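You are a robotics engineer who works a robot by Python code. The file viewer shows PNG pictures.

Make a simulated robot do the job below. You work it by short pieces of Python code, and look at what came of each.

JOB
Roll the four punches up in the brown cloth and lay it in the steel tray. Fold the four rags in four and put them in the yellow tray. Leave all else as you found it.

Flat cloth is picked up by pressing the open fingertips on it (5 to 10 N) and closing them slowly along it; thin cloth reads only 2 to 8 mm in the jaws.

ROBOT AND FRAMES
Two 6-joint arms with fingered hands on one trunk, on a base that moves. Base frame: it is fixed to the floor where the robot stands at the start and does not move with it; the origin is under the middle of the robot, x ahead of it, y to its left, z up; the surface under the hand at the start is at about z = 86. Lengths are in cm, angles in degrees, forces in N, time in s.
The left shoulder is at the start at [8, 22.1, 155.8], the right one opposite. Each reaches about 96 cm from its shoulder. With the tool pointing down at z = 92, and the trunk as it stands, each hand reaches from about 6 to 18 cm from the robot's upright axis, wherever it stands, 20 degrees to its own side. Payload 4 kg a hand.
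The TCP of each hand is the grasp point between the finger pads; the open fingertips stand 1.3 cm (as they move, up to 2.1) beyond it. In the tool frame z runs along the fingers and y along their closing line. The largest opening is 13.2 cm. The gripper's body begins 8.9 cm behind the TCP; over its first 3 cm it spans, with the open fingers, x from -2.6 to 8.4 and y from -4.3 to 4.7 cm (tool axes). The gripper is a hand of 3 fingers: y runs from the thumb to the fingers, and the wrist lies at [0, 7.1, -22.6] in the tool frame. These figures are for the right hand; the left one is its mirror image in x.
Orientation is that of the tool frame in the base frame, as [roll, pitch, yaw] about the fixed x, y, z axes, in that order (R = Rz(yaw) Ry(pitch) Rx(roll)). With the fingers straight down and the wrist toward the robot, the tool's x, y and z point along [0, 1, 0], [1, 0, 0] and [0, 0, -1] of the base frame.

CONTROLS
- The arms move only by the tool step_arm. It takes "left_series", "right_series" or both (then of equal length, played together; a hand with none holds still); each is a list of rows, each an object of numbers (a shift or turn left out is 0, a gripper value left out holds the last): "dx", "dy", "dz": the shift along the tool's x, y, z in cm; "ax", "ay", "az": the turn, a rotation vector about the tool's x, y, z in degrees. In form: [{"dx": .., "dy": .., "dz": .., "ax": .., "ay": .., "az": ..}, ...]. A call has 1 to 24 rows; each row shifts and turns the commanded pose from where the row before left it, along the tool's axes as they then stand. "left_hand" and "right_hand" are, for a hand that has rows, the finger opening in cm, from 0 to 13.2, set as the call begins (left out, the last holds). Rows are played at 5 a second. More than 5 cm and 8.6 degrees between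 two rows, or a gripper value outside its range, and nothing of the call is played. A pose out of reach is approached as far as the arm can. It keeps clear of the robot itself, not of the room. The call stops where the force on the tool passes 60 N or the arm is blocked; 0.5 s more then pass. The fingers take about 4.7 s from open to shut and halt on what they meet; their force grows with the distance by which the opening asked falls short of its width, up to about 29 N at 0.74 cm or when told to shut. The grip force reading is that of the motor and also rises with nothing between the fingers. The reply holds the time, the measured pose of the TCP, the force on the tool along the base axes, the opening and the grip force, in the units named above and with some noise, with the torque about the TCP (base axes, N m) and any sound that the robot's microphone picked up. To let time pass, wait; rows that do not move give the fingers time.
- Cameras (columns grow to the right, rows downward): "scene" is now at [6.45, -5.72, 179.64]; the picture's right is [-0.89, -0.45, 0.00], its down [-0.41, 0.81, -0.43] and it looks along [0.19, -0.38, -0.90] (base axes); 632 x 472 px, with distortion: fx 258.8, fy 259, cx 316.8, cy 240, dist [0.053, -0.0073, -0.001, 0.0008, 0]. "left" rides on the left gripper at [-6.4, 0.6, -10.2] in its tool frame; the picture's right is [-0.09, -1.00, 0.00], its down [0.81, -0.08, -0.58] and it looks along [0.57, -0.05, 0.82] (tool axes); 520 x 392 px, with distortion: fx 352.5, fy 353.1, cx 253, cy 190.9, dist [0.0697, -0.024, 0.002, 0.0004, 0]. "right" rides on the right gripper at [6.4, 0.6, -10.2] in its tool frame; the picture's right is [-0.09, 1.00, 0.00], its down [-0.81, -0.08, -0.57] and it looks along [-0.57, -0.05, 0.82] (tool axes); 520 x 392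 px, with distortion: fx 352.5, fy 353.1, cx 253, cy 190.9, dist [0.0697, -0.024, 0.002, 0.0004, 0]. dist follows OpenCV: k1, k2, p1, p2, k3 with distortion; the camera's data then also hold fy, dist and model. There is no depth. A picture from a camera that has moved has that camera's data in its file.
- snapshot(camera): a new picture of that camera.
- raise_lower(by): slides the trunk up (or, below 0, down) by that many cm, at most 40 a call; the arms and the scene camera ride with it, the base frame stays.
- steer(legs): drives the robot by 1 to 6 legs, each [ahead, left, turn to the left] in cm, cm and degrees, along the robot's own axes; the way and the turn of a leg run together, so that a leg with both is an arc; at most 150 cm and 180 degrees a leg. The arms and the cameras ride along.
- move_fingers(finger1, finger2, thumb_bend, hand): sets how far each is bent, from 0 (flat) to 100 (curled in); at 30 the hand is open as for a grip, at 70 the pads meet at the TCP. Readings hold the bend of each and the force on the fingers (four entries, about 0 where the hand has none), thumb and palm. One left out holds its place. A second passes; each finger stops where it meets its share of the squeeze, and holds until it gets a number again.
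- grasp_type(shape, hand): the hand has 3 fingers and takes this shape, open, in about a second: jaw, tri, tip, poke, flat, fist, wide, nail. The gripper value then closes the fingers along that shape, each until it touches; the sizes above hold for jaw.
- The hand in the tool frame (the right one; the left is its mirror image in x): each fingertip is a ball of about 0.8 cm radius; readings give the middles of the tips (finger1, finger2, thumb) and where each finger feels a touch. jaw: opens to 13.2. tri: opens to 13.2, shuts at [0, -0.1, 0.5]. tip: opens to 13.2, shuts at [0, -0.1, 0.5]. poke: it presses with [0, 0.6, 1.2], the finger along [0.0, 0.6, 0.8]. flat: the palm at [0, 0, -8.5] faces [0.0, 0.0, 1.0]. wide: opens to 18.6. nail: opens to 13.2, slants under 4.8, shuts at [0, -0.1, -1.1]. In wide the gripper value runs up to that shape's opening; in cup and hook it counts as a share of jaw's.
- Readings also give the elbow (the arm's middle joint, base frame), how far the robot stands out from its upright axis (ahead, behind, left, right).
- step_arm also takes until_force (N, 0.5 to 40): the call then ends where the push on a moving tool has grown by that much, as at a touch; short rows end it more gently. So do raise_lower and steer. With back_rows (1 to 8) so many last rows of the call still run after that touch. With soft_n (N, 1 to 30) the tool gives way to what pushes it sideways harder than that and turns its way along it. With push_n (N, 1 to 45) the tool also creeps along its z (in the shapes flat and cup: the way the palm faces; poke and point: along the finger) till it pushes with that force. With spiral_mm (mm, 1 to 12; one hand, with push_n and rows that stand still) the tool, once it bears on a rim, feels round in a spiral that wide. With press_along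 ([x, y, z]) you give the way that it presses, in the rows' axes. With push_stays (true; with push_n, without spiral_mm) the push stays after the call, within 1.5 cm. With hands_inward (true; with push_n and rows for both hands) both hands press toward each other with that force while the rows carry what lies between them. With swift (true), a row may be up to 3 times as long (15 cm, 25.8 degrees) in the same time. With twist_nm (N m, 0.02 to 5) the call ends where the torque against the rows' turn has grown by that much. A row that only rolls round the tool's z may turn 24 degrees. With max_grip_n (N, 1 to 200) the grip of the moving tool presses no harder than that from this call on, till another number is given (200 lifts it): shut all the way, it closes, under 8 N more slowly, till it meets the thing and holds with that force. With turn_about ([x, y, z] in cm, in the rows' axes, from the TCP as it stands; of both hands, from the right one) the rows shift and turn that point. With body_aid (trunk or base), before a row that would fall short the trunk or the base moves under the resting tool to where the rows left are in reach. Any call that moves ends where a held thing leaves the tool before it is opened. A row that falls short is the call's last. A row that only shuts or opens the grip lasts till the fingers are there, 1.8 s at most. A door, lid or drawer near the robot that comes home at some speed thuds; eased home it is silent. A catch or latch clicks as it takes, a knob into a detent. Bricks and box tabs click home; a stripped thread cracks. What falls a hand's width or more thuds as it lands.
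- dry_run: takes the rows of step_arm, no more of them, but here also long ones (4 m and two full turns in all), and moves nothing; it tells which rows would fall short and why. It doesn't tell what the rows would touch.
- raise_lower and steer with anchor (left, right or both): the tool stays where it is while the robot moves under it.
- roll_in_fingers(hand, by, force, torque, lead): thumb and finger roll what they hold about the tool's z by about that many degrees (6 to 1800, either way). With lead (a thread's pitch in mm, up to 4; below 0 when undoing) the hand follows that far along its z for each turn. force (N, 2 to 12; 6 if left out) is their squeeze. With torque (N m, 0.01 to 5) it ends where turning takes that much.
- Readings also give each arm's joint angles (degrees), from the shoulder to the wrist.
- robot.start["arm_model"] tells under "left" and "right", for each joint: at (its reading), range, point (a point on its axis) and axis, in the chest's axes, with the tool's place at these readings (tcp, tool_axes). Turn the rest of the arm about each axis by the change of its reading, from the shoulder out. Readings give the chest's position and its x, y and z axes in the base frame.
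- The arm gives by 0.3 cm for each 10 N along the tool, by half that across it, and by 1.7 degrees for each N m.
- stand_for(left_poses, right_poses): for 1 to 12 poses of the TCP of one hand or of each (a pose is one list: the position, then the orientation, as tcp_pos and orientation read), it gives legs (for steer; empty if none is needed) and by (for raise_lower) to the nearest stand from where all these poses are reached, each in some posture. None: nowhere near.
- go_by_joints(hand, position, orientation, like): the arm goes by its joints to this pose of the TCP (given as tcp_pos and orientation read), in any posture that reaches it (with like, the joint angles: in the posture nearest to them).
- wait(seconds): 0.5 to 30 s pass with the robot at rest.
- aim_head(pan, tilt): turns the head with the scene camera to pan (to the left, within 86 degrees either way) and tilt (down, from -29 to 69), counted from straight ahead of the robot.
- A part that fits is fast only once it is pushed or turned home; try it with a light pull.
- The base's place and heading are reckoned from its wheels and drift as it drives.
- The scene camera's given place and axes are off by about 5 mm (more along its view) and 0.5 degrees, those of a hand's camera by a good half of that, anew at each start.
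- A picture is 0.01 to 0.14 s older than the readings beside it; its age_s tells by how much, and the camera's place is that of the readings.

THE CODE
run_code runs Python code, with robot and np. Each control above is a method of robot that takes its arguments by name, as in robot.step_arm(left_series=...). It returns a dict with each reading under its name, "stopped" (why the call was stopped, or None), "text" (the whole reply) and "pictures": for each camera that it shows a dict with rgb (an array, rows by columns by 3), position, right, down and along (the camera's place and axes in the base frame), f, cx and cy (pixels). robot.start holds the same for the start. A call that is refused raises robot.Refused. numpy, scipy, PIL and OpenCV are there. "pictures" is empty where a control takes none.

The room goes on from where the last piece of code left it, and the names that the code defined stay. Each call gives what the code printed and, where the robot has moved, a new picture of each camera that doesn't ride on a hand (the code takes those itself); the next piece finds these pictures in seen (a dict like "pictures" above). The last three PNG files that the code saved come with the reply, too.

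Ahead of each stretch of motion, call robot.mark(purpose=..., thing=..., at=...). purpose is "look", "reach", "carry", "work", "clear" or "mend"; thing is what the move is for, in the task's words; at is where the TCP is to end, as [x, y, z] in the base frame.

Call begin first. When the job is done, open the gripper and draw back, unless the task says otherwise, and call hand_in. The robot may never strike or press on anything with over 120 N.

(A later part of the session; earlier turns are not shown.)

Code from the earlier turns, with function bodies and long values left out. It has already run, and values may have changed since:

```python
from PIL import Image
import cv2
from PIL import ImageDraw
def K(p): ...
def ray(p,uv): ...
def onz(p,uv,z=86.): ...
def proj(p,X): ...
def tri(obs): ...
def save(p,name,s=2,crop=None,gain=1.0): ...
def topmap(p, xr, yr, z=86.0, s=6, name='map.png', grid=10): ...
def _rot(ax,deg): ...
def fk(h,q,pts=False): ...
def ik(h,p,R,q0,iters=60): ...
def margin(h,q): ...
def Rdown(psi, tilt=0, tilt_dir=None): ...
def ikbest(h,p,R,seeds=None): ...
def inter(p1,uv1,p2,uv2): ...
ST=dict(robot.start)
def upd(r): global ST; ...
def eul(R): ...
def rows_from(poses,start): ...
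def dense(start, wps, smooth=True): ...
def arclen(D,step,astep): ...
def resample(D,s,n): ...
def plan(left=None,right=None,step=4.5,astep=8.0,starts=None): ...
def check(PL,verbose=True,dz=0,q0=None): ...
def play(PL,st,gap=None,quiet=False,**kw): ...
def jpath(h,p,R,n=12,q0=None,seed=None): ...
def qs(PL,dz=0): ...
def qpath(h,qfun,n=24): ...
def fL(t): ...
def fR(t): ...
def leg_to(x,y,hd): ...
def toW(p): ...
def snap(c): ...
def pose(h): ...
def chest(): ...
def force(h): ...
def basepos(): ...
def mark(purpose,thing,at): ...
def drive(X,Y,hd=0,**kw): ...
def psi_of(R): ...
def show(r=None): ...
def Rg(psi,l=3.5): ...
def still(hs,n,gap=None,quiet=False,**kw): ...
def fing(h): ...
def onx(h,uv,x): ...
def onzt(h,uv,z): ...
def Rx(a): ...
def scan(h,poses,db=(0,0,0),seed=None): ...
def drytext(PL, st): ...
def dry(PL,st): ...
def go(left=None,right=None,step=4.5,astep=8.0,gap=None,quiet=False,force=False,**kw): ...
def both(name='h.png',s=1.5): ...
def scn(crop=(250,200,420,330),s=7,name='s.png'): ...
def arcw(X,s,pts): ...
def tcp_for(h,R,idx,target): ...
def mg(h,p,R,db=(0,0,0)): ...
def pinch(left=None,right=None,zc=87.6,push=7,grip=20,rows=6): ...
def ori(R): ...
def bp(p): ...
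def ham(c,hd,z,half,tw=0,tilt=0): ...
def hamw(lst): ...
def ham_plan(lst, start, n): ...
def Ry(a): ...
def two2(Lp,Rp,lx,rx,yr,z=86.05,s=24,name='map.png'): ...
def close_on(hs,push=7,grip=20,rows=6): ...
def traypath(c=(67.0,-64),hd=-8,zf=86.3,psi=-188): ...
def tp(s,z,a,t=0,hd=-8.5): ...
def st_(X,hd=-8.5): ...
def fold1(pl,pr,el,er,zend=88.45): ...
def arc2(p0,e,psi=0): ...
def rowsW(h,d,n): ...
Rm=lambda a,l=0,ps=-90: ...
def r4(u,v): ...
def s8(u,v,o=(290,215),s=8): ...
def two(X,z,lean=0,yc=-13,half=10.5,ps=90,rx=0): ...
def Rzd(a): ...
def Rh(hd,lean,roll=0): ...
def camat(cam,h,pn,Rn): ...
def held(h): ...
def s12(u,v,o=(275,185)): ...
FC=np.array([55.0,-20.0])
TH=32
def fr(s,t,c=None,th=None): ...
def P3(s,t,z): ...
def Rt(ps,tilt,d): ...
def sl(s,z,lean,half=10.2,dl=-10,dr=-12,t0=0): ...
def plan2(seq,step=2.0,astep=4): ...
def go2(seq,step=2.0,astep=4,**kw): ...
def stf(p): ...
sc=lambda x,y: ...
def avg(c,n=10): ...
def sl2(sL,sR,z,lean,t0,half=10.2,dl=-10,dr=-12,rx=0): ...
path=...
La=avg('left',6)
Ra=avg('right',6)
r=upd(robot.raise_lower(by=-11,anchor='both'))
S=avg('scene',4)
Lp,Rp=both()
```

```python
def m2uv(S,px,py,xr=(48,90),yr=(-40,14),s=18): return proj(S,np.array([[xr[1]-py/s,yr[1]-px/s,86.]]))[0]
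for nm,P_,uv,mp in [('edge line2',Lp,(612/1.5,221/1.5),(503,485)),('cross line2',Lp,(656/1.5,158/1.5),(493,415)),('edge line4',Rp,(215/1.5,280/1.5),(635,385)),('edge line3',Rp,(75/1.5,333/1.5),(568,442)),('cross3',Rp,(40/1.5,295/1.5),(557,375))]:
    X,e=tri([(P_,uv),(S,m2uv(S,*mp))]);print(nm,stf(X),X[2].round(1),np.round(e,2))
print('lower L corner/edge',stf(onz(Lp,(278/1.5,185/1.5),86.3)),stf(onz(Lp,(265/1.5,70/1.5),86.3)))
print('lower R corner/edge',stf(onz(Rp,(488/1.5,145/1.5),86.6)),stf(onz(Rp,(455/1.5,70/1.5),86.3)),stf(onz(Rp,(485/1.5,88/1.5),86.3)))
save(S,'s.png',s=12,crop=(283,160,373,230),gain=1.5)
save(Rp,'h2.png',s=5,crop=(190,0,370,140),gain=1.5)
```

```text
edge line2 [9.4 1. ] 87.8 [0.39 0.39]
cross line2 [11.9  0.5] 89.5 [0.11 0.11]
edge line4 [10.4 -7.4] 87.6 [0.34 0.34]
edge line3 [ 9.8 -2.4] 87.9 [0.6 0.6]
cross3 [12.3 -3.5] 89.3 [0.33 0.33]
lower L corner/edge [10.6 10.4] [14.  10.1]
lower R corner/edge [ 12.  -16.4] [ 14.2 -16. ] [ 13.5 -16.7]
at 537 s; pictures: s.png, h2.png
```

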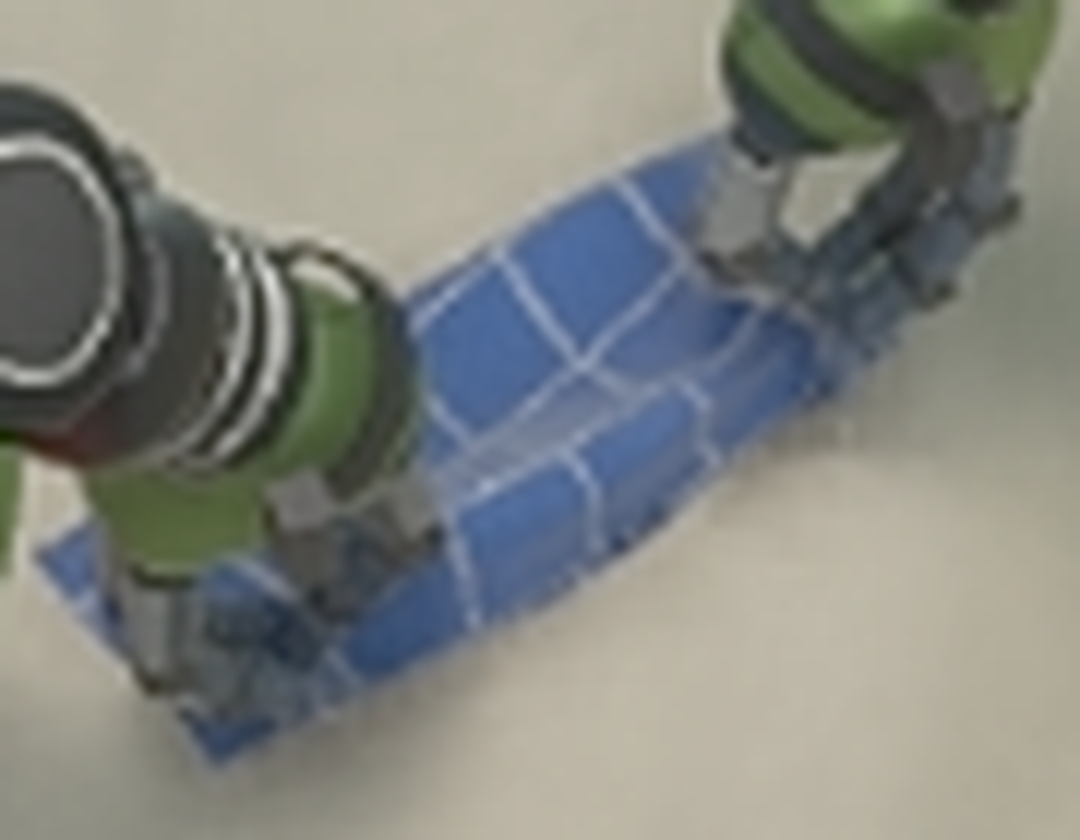

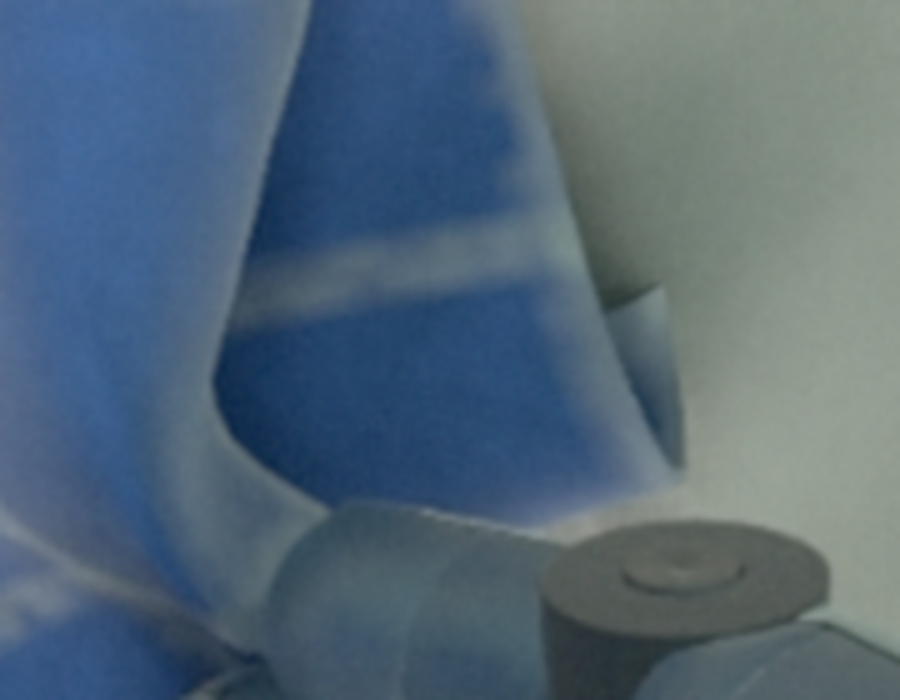

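```python
seq=[sl2(11.2,12.4,90.2,0,-2.6,half=10.3),sl2(12.4,13.5,88.45,0,-2.5,half=10.4)]
mark('work','blue rag: set the top edge on the bottom edge',seq[-1][0][0])
go2(seq,step=1.0)
still(['left','right'],6,gap={'left':3.2,'right':3.2})
S=avg('scene',4)
topmap(S,(48,90),(-40,14),s=18,name='map.png',grid=10)
Lp,Rp=both()
```

```text
t=538.5 stop=None
 left [61.34 -6.75 88.5 ] psi 112 z[-0.01 -0.   -1.  ] F[ 0.17 -1.35  0.9 ] gap 0.00 grip 20.0
 right [ 73.24 -23.78  88.41] psi -70 z[-0.  0. -1.] F[-0.6   0.56  0.2 ] gap 0.00 grip 20.2
t=540.5 stop=None
 left [61.31 -6.75 88.48] psi 112 z[-0.01 -0.   -1.  ] F[ 0.08 -0.27  0.  ] gap 3.36 grip 0.1
 right [ 73.25 -23.79  88.4 ] psi -70 z[-0.  0. -1.] F[-0.31  0.06  0.2 ] gap 3.25 grip 0.0
at 541 s; pictures: scene, map.png, h.png
```

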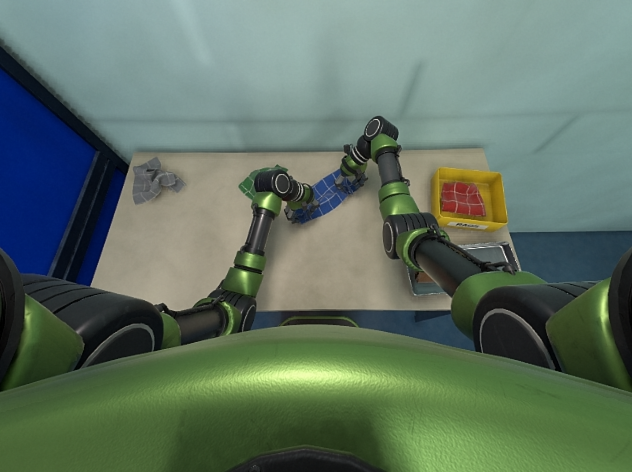

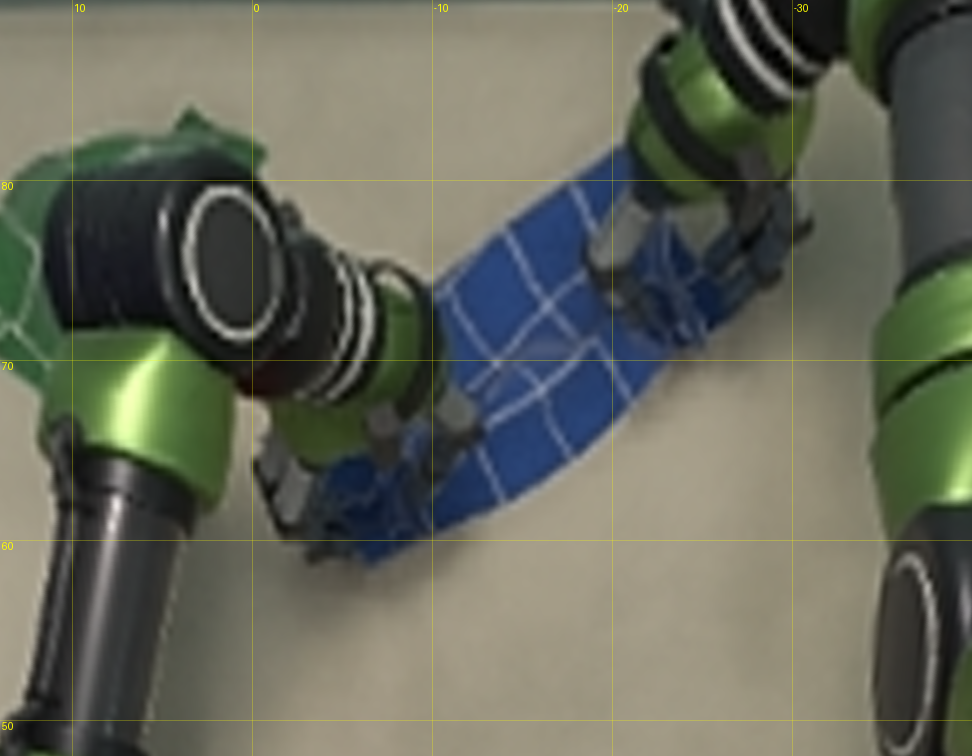

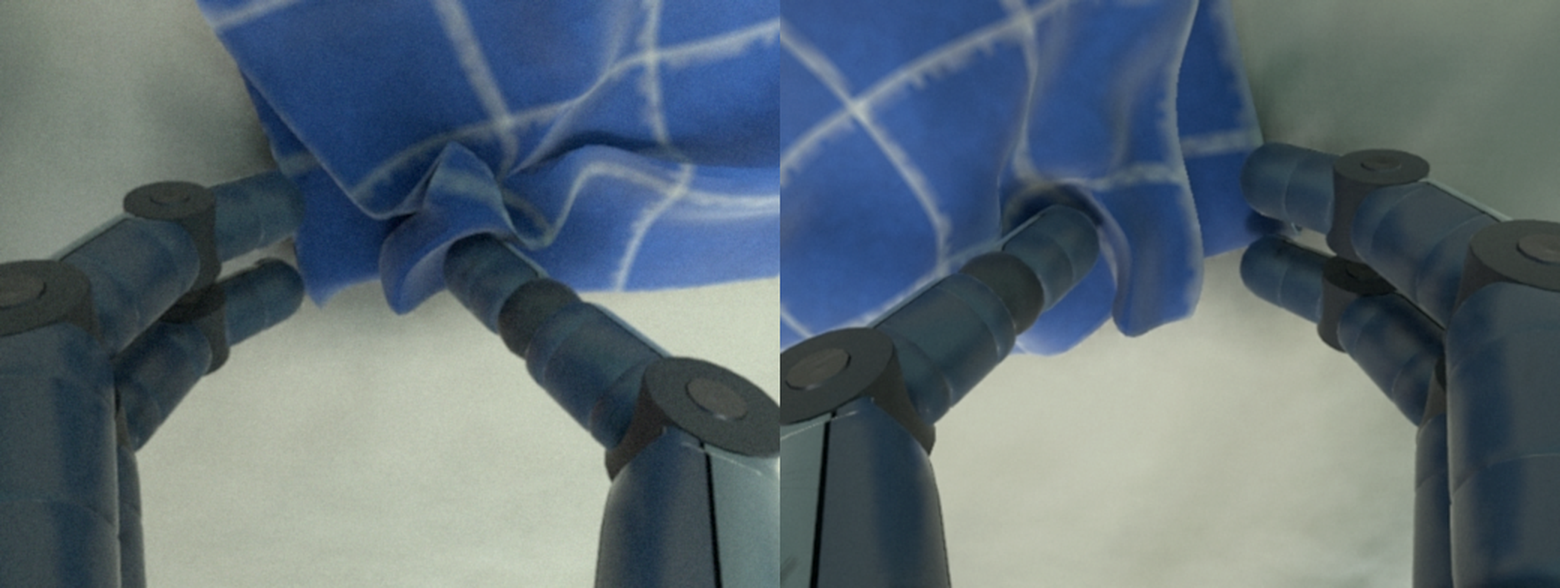

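```python
seq=[sl2(12.3,13.5,87.95,0,-2.5,half=11.2),sl2(11.8,13.4,87.95,0,-2.5,half=15.6),sl2(11.6,13.3,89.0,0,-2.5,half=16.6)]
PL,st=plan2(seq,0.9,4);print(drytext(PL,st));check(PL)
mark('work','blue rag: smooth the corners',seq[-1][0][0])
go2(seq,step=0.9)
S=avg('scene',4)
topmap(S,(48,90),(-40,14),s=18,name='map.png',grid=10)
Lp,Rp=both()
```

```text
every row is in reach
left rows 8 min margin 33 err 0.01 maxjump 2 end q [ -9.  -1.   0. 104.  34. -82. 122.]
right rows 8 min margin 17 err 0.02 maxjump 4 end q [  2.  41.   0.  42.  37. -98.  69.]
t=543.4 stop=None
 left [57.35 -1.86 89.01] psi 112 z[ 0.  0. -1.] F[-0.51 -0.52 -0.9 ] gap 3.28 grip 0.0
 right [ 76.41 -29.11  89.07] psi -70 z[-0.  0. -1.] F[ 0.24  0.44 -0.3 ] gap 3.31 grip 0.1
at 543 s; pictures: scene, map.png, h.png
```

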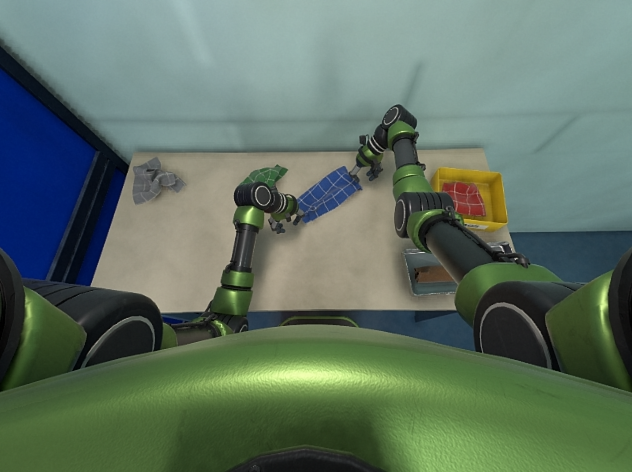

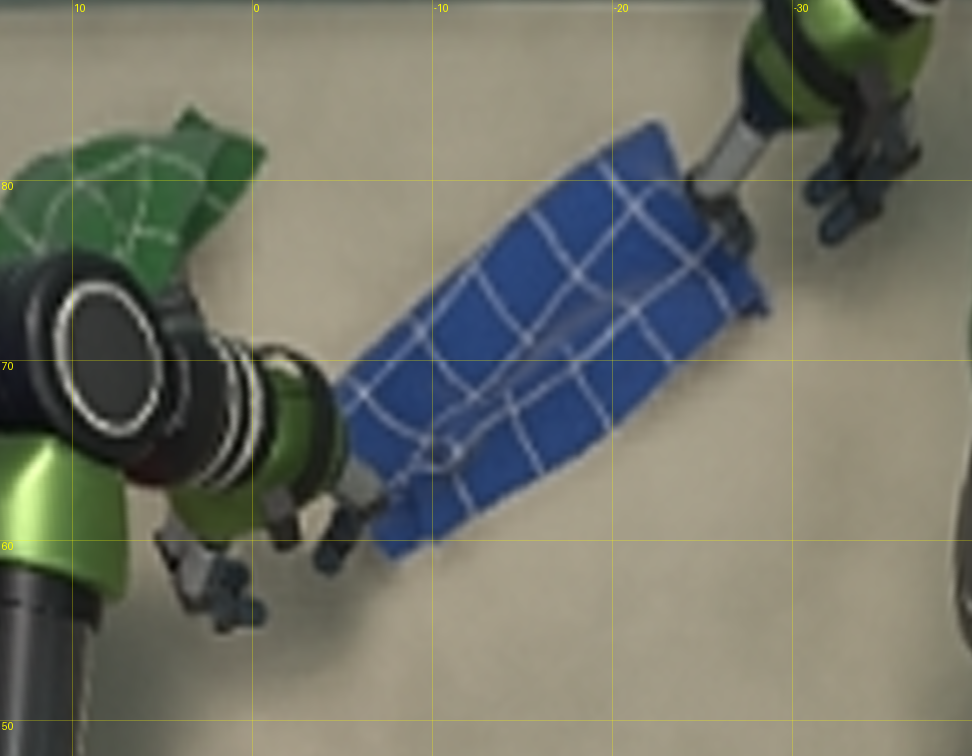

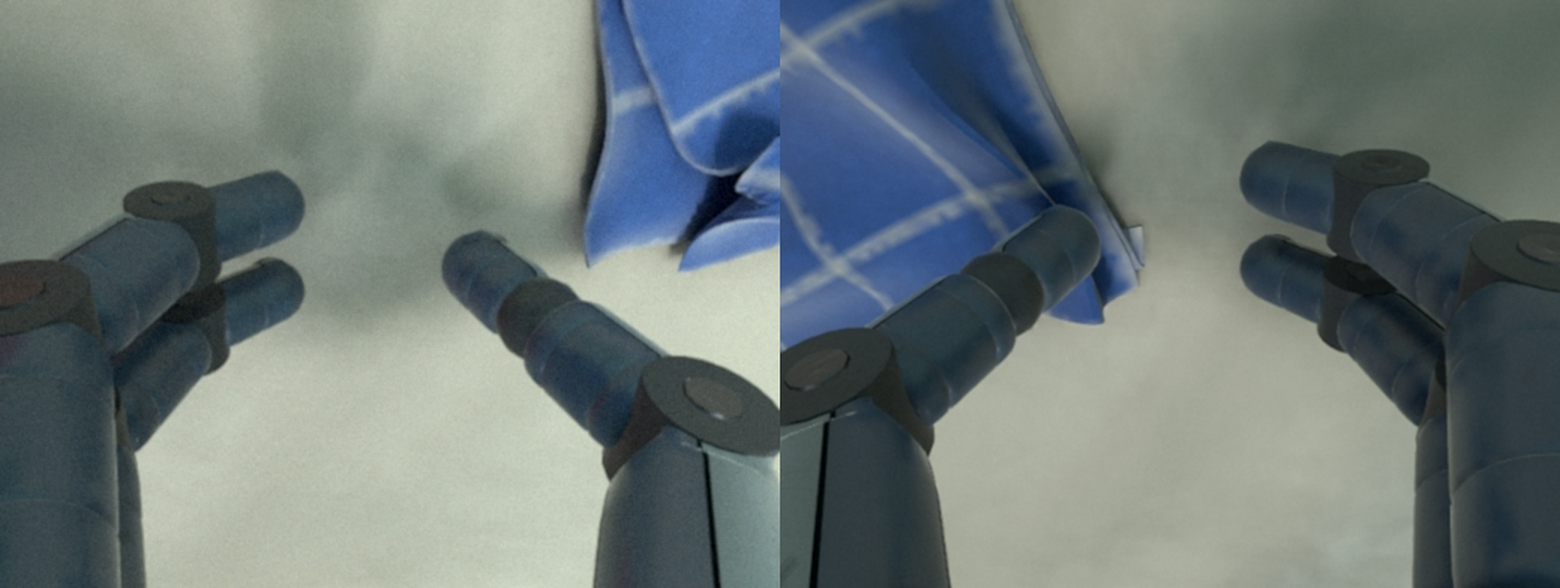

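```python
def stmap(p,sr,tr,z=86.5,s=24,name='map.png',grid=2,gain=1.4):
    ss=np.arange(sr[1],sr[0],-1/s);ts=np.arange(tr[1],tr[0],-1/s)
    T_,S_=np.meshgrid(ts,ss);a=np.radians(TH)
    X=FC[0]+S_*np.cos(a)-T_*np.sin(a);Y=FC[1]+S_*np.sin(a)+T_*np.cos(a)
    uv=proj(p,np.stack([X.ravel(),Y.ravel(),np.full(X.size,z)],1)).reshape(X.shape+(2,)).astype(np.float32)
    im=cv2.remap(p['rgb'],uv[...,0],uv[...,1],cv2.INTER_CUBIC);im=np.clip(255*(im/255.)**(1/gain),0,255).astype(np.uint8)
    im=Image.fromarray(im);d=ImageDraw.Draw(im,'RGBA')
    for x in np.arange(np.ceil(sr[0]/grid)*grid,sr[1],grid):
        d.line([(0,(sr[1]-x)*s),(im.width,(sr[1]-x)*s)],fill=(255,255,0,45));d.text((2,(sr[1]-x)*s),f'{x:.0f}',fill=(255,255,0))
    for y in np.arange(np.ceil(tr[0]/grid)*grid,tr[1],grid):
        d.line([((tr[1]-y)*s,0),((tr[1]-y)*s,im.height)],fill=(255,255,0,45));d.text(((tr[1]-y)*s+2,2),f'{y:.0f}',fill=(255,255,0))
    if name: im.save(name)
    return im
S=avg('scene',10);stmap(S,(4,28),(-22,16),s=32)
save(avg('left',6),'h.png',s=5,crop=(360,0,520,200),gain=1.3)
for ps_ in (32,45,60):
    for ln in (0,6):
        print(ps_,ln,scan('left',[(P3(14.5,4,88),Rdown(ps_,ln,ps_)),(P3(14.5,4,93),Rdown(ps_,ln,ps_))],seed=np.array(ST['left_joint angles'])))
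```

```text
32 0 ['[-16, 28, 62, 32, -115, 56] m0 e0.6 elb[ 38.   4. 114.]', '[-16, 28, 71, 35, -115, 61] m0 e5.4 elb[ 38.   4. 114.]']
32 6 ['[-18, 25, 68, 28, -114, 57] m1 e0.0 elb[ 36.   4. 113.]', '[-18, 26, 76, 30, -115, 62] m0 e4.3 elb[ 37.   4. 113.]']
45 0 ['[-15, 26, 66, 37, -110, 68] m5 e0.0 elb[ 37.   5. 113.]', '[-15, 26, 75, 39, -115, 73] m0 e1.3 elb[ 37.   5. 113.]']
45 6 ['[-17, 24, 71, 32, -109, 69] m6 e0.0 elb[ 36.   5. 112.]', '[-17, 24, 78, 33, -115, 74] m0 e0.4 elb[ 36.   5. 112.]']
60 0 ['[-14, 23, 71, 39, -103, 80] m12 e0.0 elb[ 35.   6. 112.]', '[-14, 23, 79, 41, -109, 86] m6 e0.0 elb[ 36.   6. 112.]']
60 6 ['[-17, 22, 74, 34, -102, 82] m13 e0.0 elb[ 35.   5. 112.]', '[-17, 22, 81, 35, -109, 87] m6 e0.0 elb[ 35.   5. 112.]']
at 543 s; pictures: map.png, h.png
```

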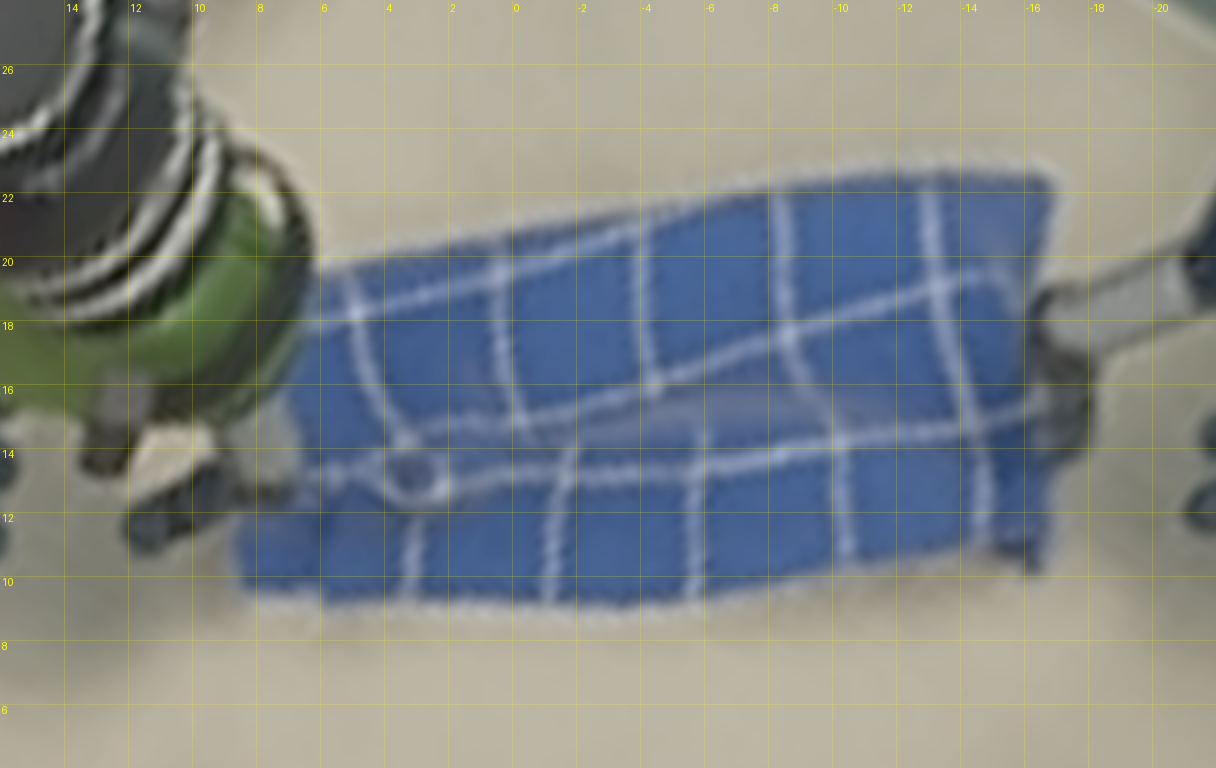

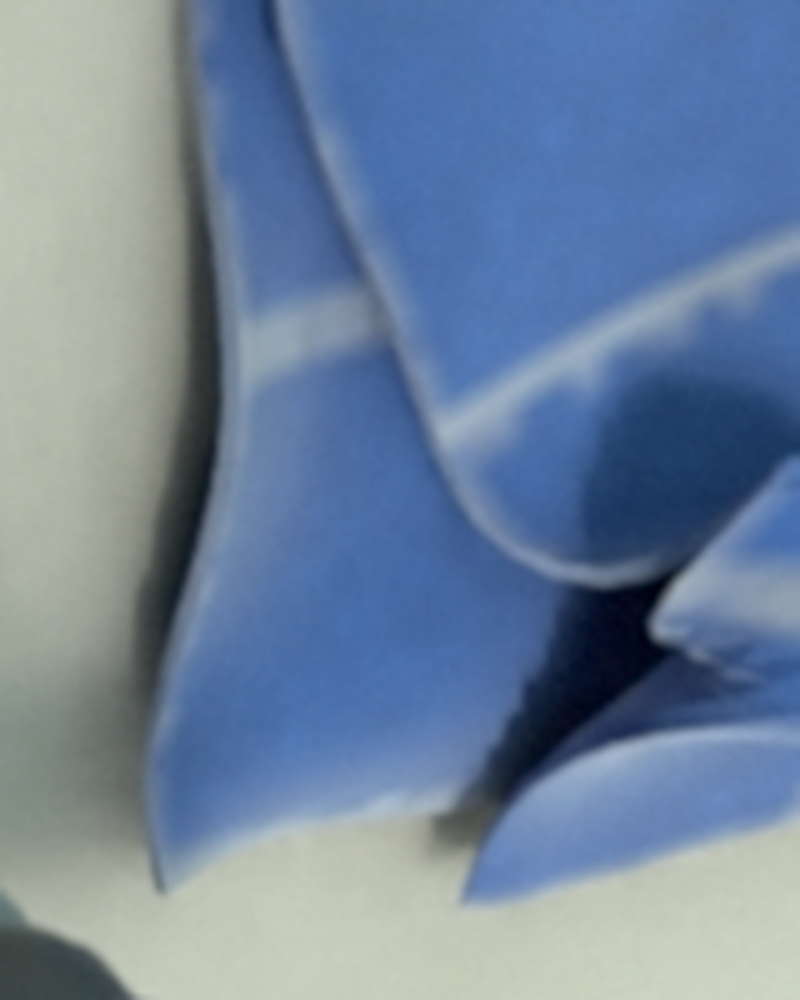

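```python
Lw=[(P3(12,12.5,92),Rdown(100)),(P3(13.5,5.5,92.5),Rdown(68)),(P3(13.9,2.6,90.3),Rdown(57.7))]
Rw=[(P3(14,-18,91.5),Rdown(-66,4,20)),(P3(16.3,-14.6,91.3),Rdown(-58,3,20))]
PL,st=plan(Lw,Rw,3,8);print(drytext(PL,st));check(PL)
mark('reach','blue rag: pleat in the top layer',Lw[-1][0])
go(Lw,Rw,step=3,gap={'left':4.3,'right':2.6})
Lp,Rp=both()
stmap(Lp,(4,28),(-10,16),s=32,z=87)
```

```text
every row is in reach
left rows 7 min margin 9 err 0.00 maxjump 10 end q [ -16.   24.    0.   73.   40. -106.   82.]
right rows 7 min margin 12 err 0.02 maxjump 4 end q [  -4.   41.    0.   46.   36. -103.   64.]
t=545.4 stop=None
 left [ 65.42 -10.49  90.35] psi 58 z[ 0.  0. -1.] F[-2.78  2.    2.3 ] gap 4.32 grip 0.1
 right [ 76.56 -23.74  91.31] psi -58 z[ 0.05  0.02 -1.  ] F[ 0.19  0.35 -0.3 ] gap 2.52 grip 0.0
at 545 s; pictures: scene, h.png, map.png
```

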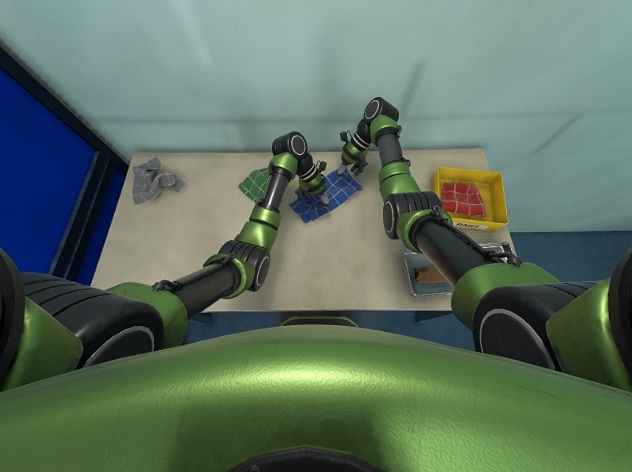

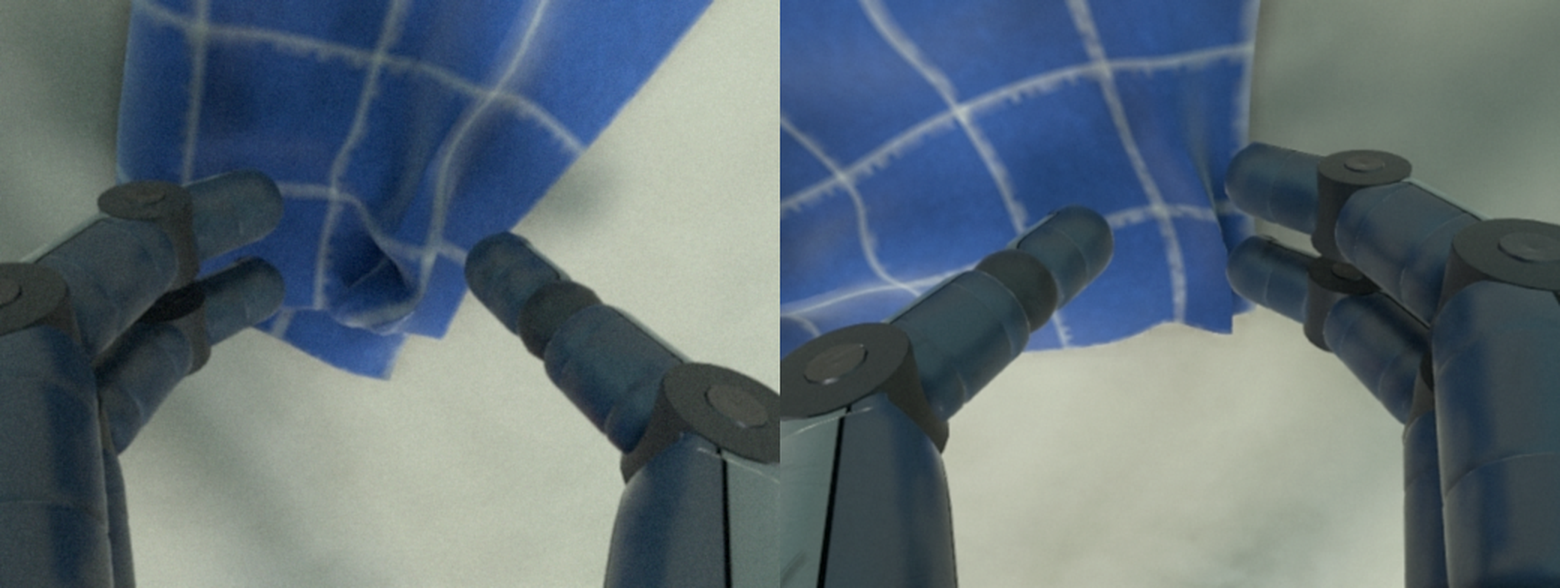

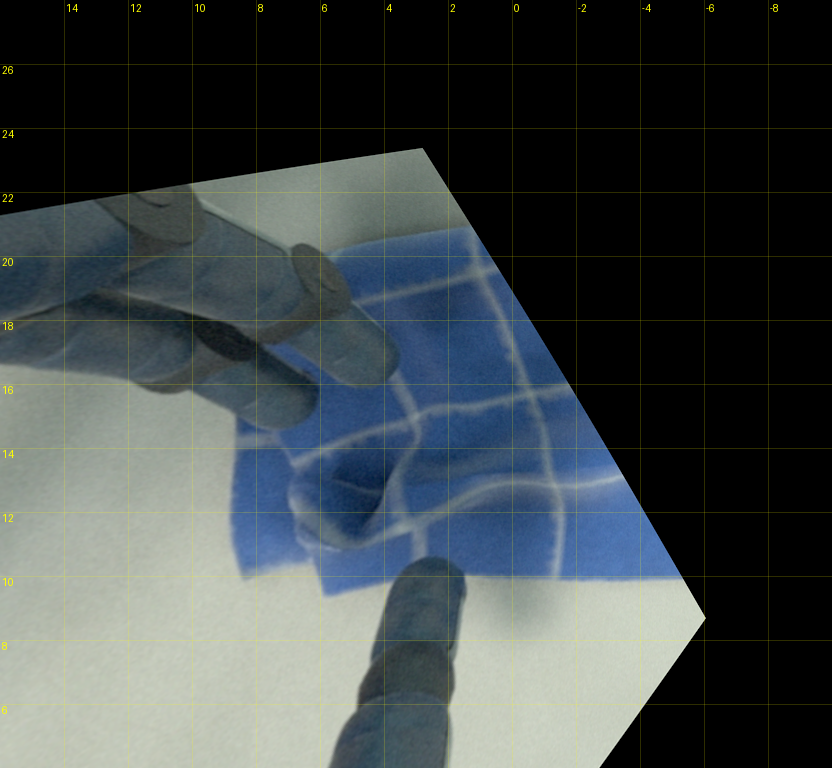

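```python
mark('work','blue rag: smooth the pleat',P3(15.4,2.0,88))
go(left=[(P3(13.9,2.5,88.7),Rdown(57.7))],step=1.0,quiet=True)
go(left=[(P3(13.9,2.5,87.2),Rdown(57.7))],step=0.25,until_force=3,quiet=True)
still(['left'],2,push_n=5);fing()
z0=pose('left')[0][2]
PL,st=plan(left=[(P3(15.3,2.0,z0),Rdown(43))],step=0.3,astep=3);print(len(PL['left']));check(PL)
play(PL,st,gap={'left':6.8},push_n=5);fing()
Lp,Rp=both()
stmap(Lp,(4,28),(-10,16),s=32,z=87)
```

```text
t=549.0 stop=None
 left [ 65.49 -10.53  87.58] psi 58 z[-0. -0. -1.] F[-1.02  0.22  3.8 ] gap 4.32 grip 0.0
 right [ 76.54 -23.74  91.31] psi -58 z[ 0.05  0.02 -1.  ] F[ 0.24  0.44 -0.2 ] gap 2.52 grip 0.0
Traceback (most recent call last):
  File "code201", line 4, in <module>
    still(['left'],2,push_n=5);fing()
                               ~~~~^^
TypeError: fing() missing 1 required positional argument: 'h'
at 549 s; pictures: scene
```

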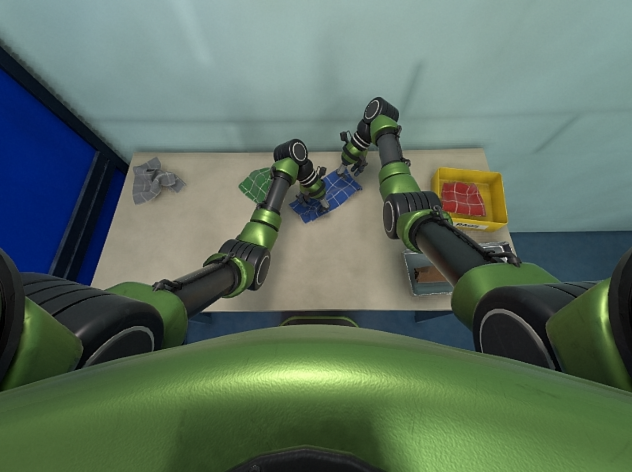

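```python
fing('left')
z0=pose('left')[0][2]
PL,st=plan(left=[(P3(15.3,2.0,z0),Rdown(43))],step=0.3,astep=3);print(len(PL['left']));check(PL)
play(PL,st,gap={'left':6.8},push_n=5);fing('left')
Lp,Rp=both()
stmap(Lp,(4,28),(-10,16),s=32,z=87)
```

```text
left forces [0.0, 0.0, 0.0, 0.0, 0.0, 0.1] tips [[-1.15, 2.84, 0.5], [1.06, 2.9, 0.48], [-0.06, -3.05, 0.32]] bend [57.0, 57.0, 57.0] touch [None, [0.99, 0.12, 1.17], None]
5
left rows 5 min margin 7 err 0.00 maxjump 3 end q [ -16.   30.    0.   58.   36. -108.   65.]
t=550.8 stop=None
 left [ 66.93 -10.15  87.43] psi 43 z[ 0.01  0.   -1.  ] F[-0.78  1.69  3.9 ] gap 3.77 grip 2.6
 right [ 76.55 -23.74  91.32] psi -58 z[ 0.05  0.02 -1.  ] F[ 0.02  0.45 -0.1 ] gap 2.52 grip 0.1
left forces [0.0, 0.0, 0.0, 0.1, 0.1, 0.0] tips [[-1.23, 2.31, 0.36], [1.16, 2.23, 0.44], [0.02, -2.7, 0.29]] bend [61.0, 61.0, 58.0] touch [None, [0.99, 0.12, 1.17], None]
at 551 s; pictures: scene, h.png, map.png
```

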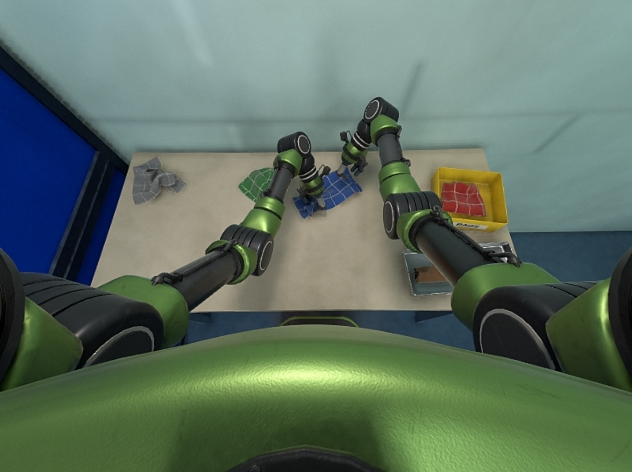

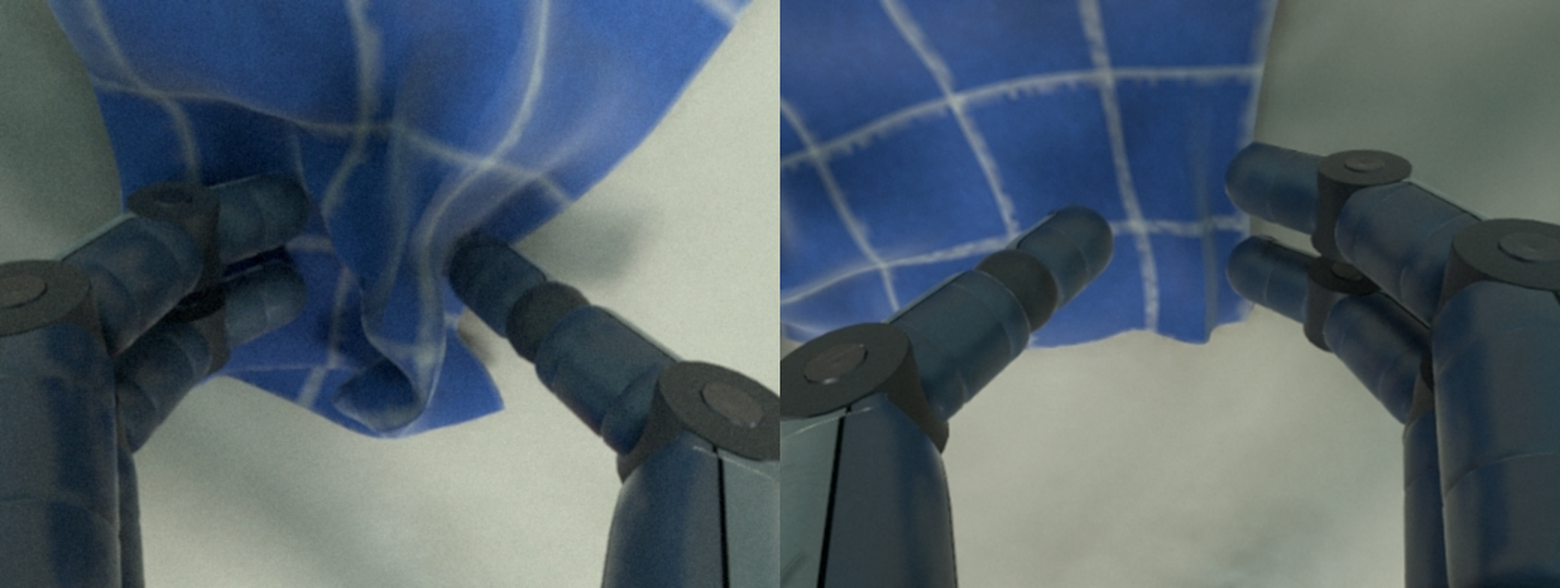

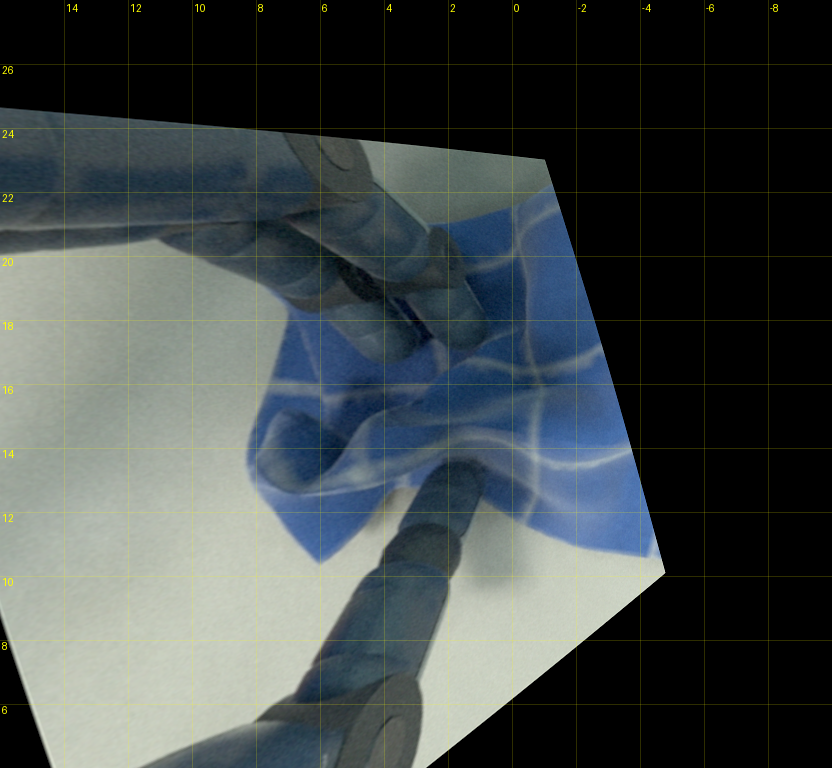

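```python
rows=rowsW('left',[0,0,0.3],4)+[dict(dx=0.0)]*4
r=upd(robot.step_arm(left_series=rows,left_hand=7.4));show();fing('left')
Lp,Rp=both()
stmap(Lp,(4,28),(-10,16),s=32,z=87)
```

```text
t=553.6 stop=None
 left [ 66.96 -10.19  87.61] psi 43 z[ 0.01  0.   -1.  ] F[-1.65  1.14  1.6 ] gap 3.71 grip 0.5
 right [ 76.56 -23.74  91.3 ] psi -58 z[ 0.05  0.02 -1.  ] F[ 0.11  0.4  -0.6 ] gap 2.52 grip 0.1
left forces [0.0, 0.1, 0.1, 0.0, 0.0, 0.0] tips [[-1.21, 2.7, 0.5], [1.22, 2.73, 0.44], [-0.03, -2.77, 0.43]] bend [59.0, 59.0, 59.0] touch [None, [0.99, 0.12, 1.17], None]
at 554 s; pictures: scene, h.png, map.png
```

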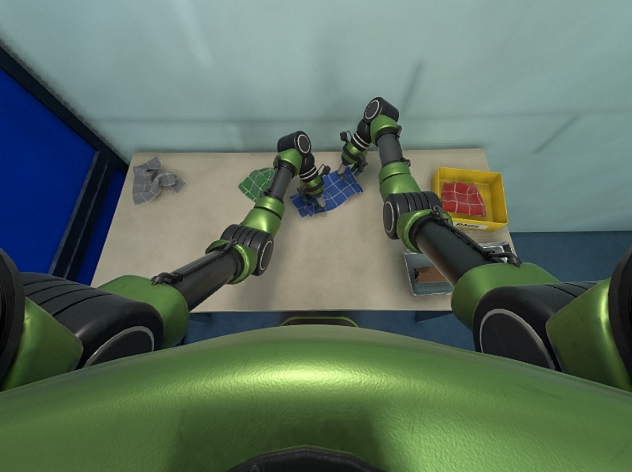

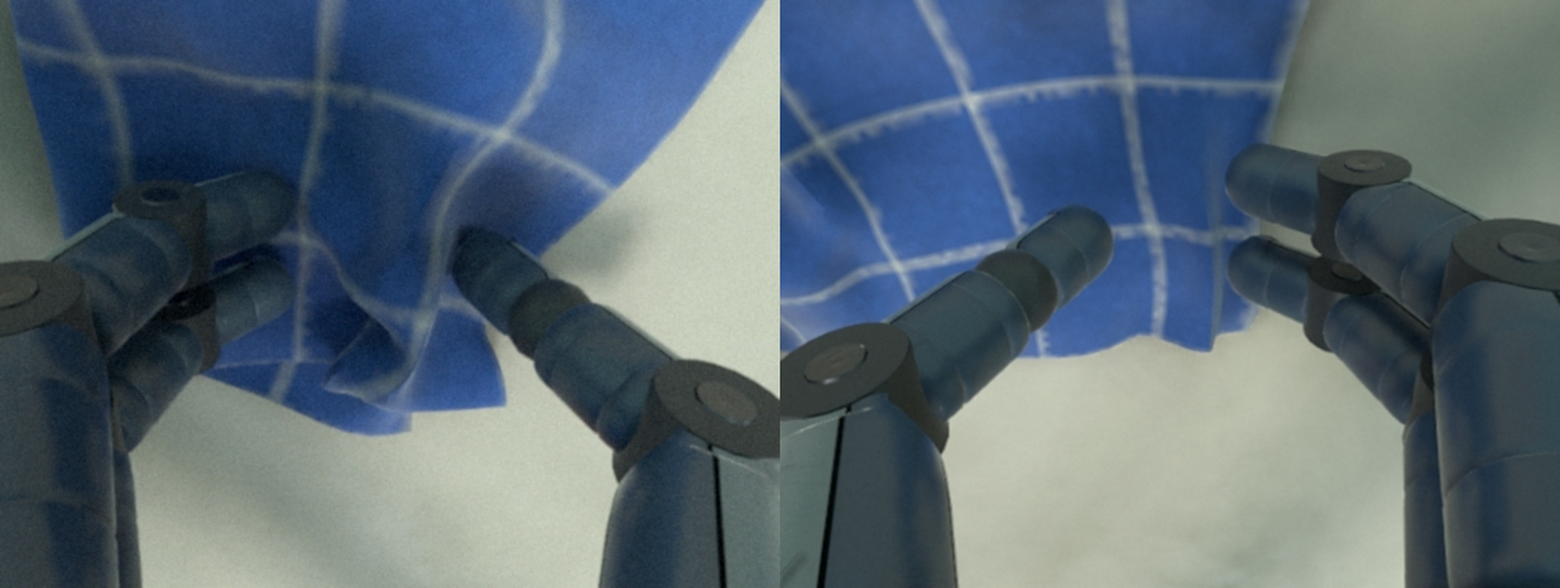

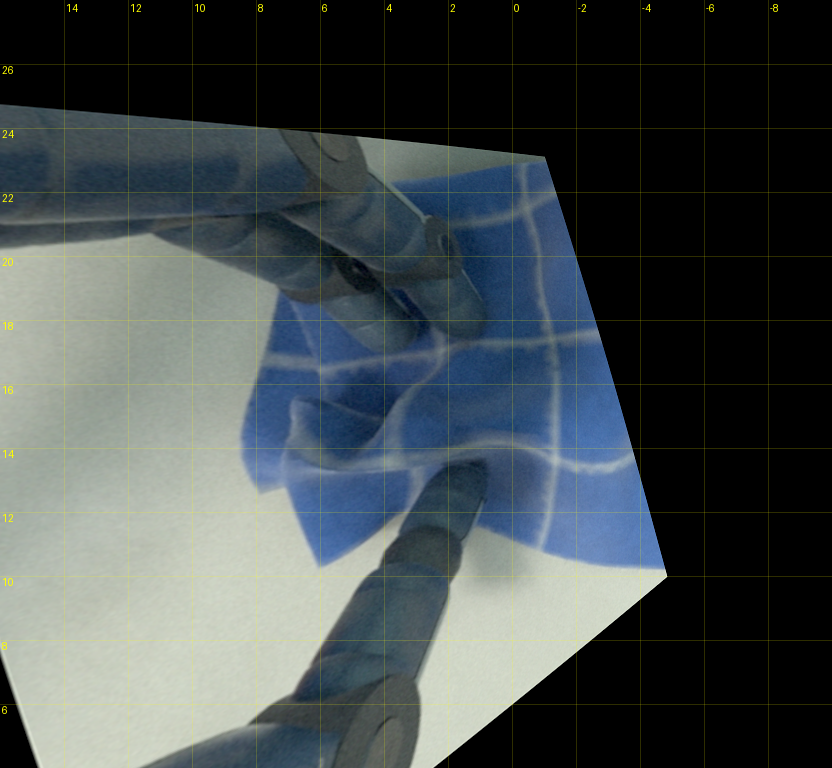

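```python
Lw=[(P3(15.3,2.1,90.5),Rdown(46,2,30)),(P3(12,9,95),Rdown(75,10,20)),(P3(7,18,97),Rdown(95,12,10))]
PL,st=plan(Lw,None,3,8);print(drytext(PL,st));check(PL)
mark('clear','blue rag',Lw[-1][0])
go(left=Lw,step=3.5,gap={'left':3.7})
S=avg('scene',10);stmap(S,(4,28),(-22,16),s=32)
Lp,Rp=both()
stmap(Rp,(4,28),(-22,4),s=32,z=86.8,name='map2.png')
```

```text
every row is in reach
left rows 9 min margin 4 err 0.00 maxjump 11 end q [-10. -12.   0. 128.  34. -93. 110.]
t=556.0 stop=None
 left [51.42 -0.89 97.  ] psi 95 z[ 0.2   0.03 -0.98] F[ 1.66 -0.92 -2.1 ] gap 3.60 grip 0.1
 right [ 76.57 -23.73  91.29] psi -58 z[ 0.05  0.02 -1.  ] F[-0.16  0.54 -0.3 ] gap 2.52 grip 0.1
at 556 s; pictures: scene, map.png, h.png, map2.png
```

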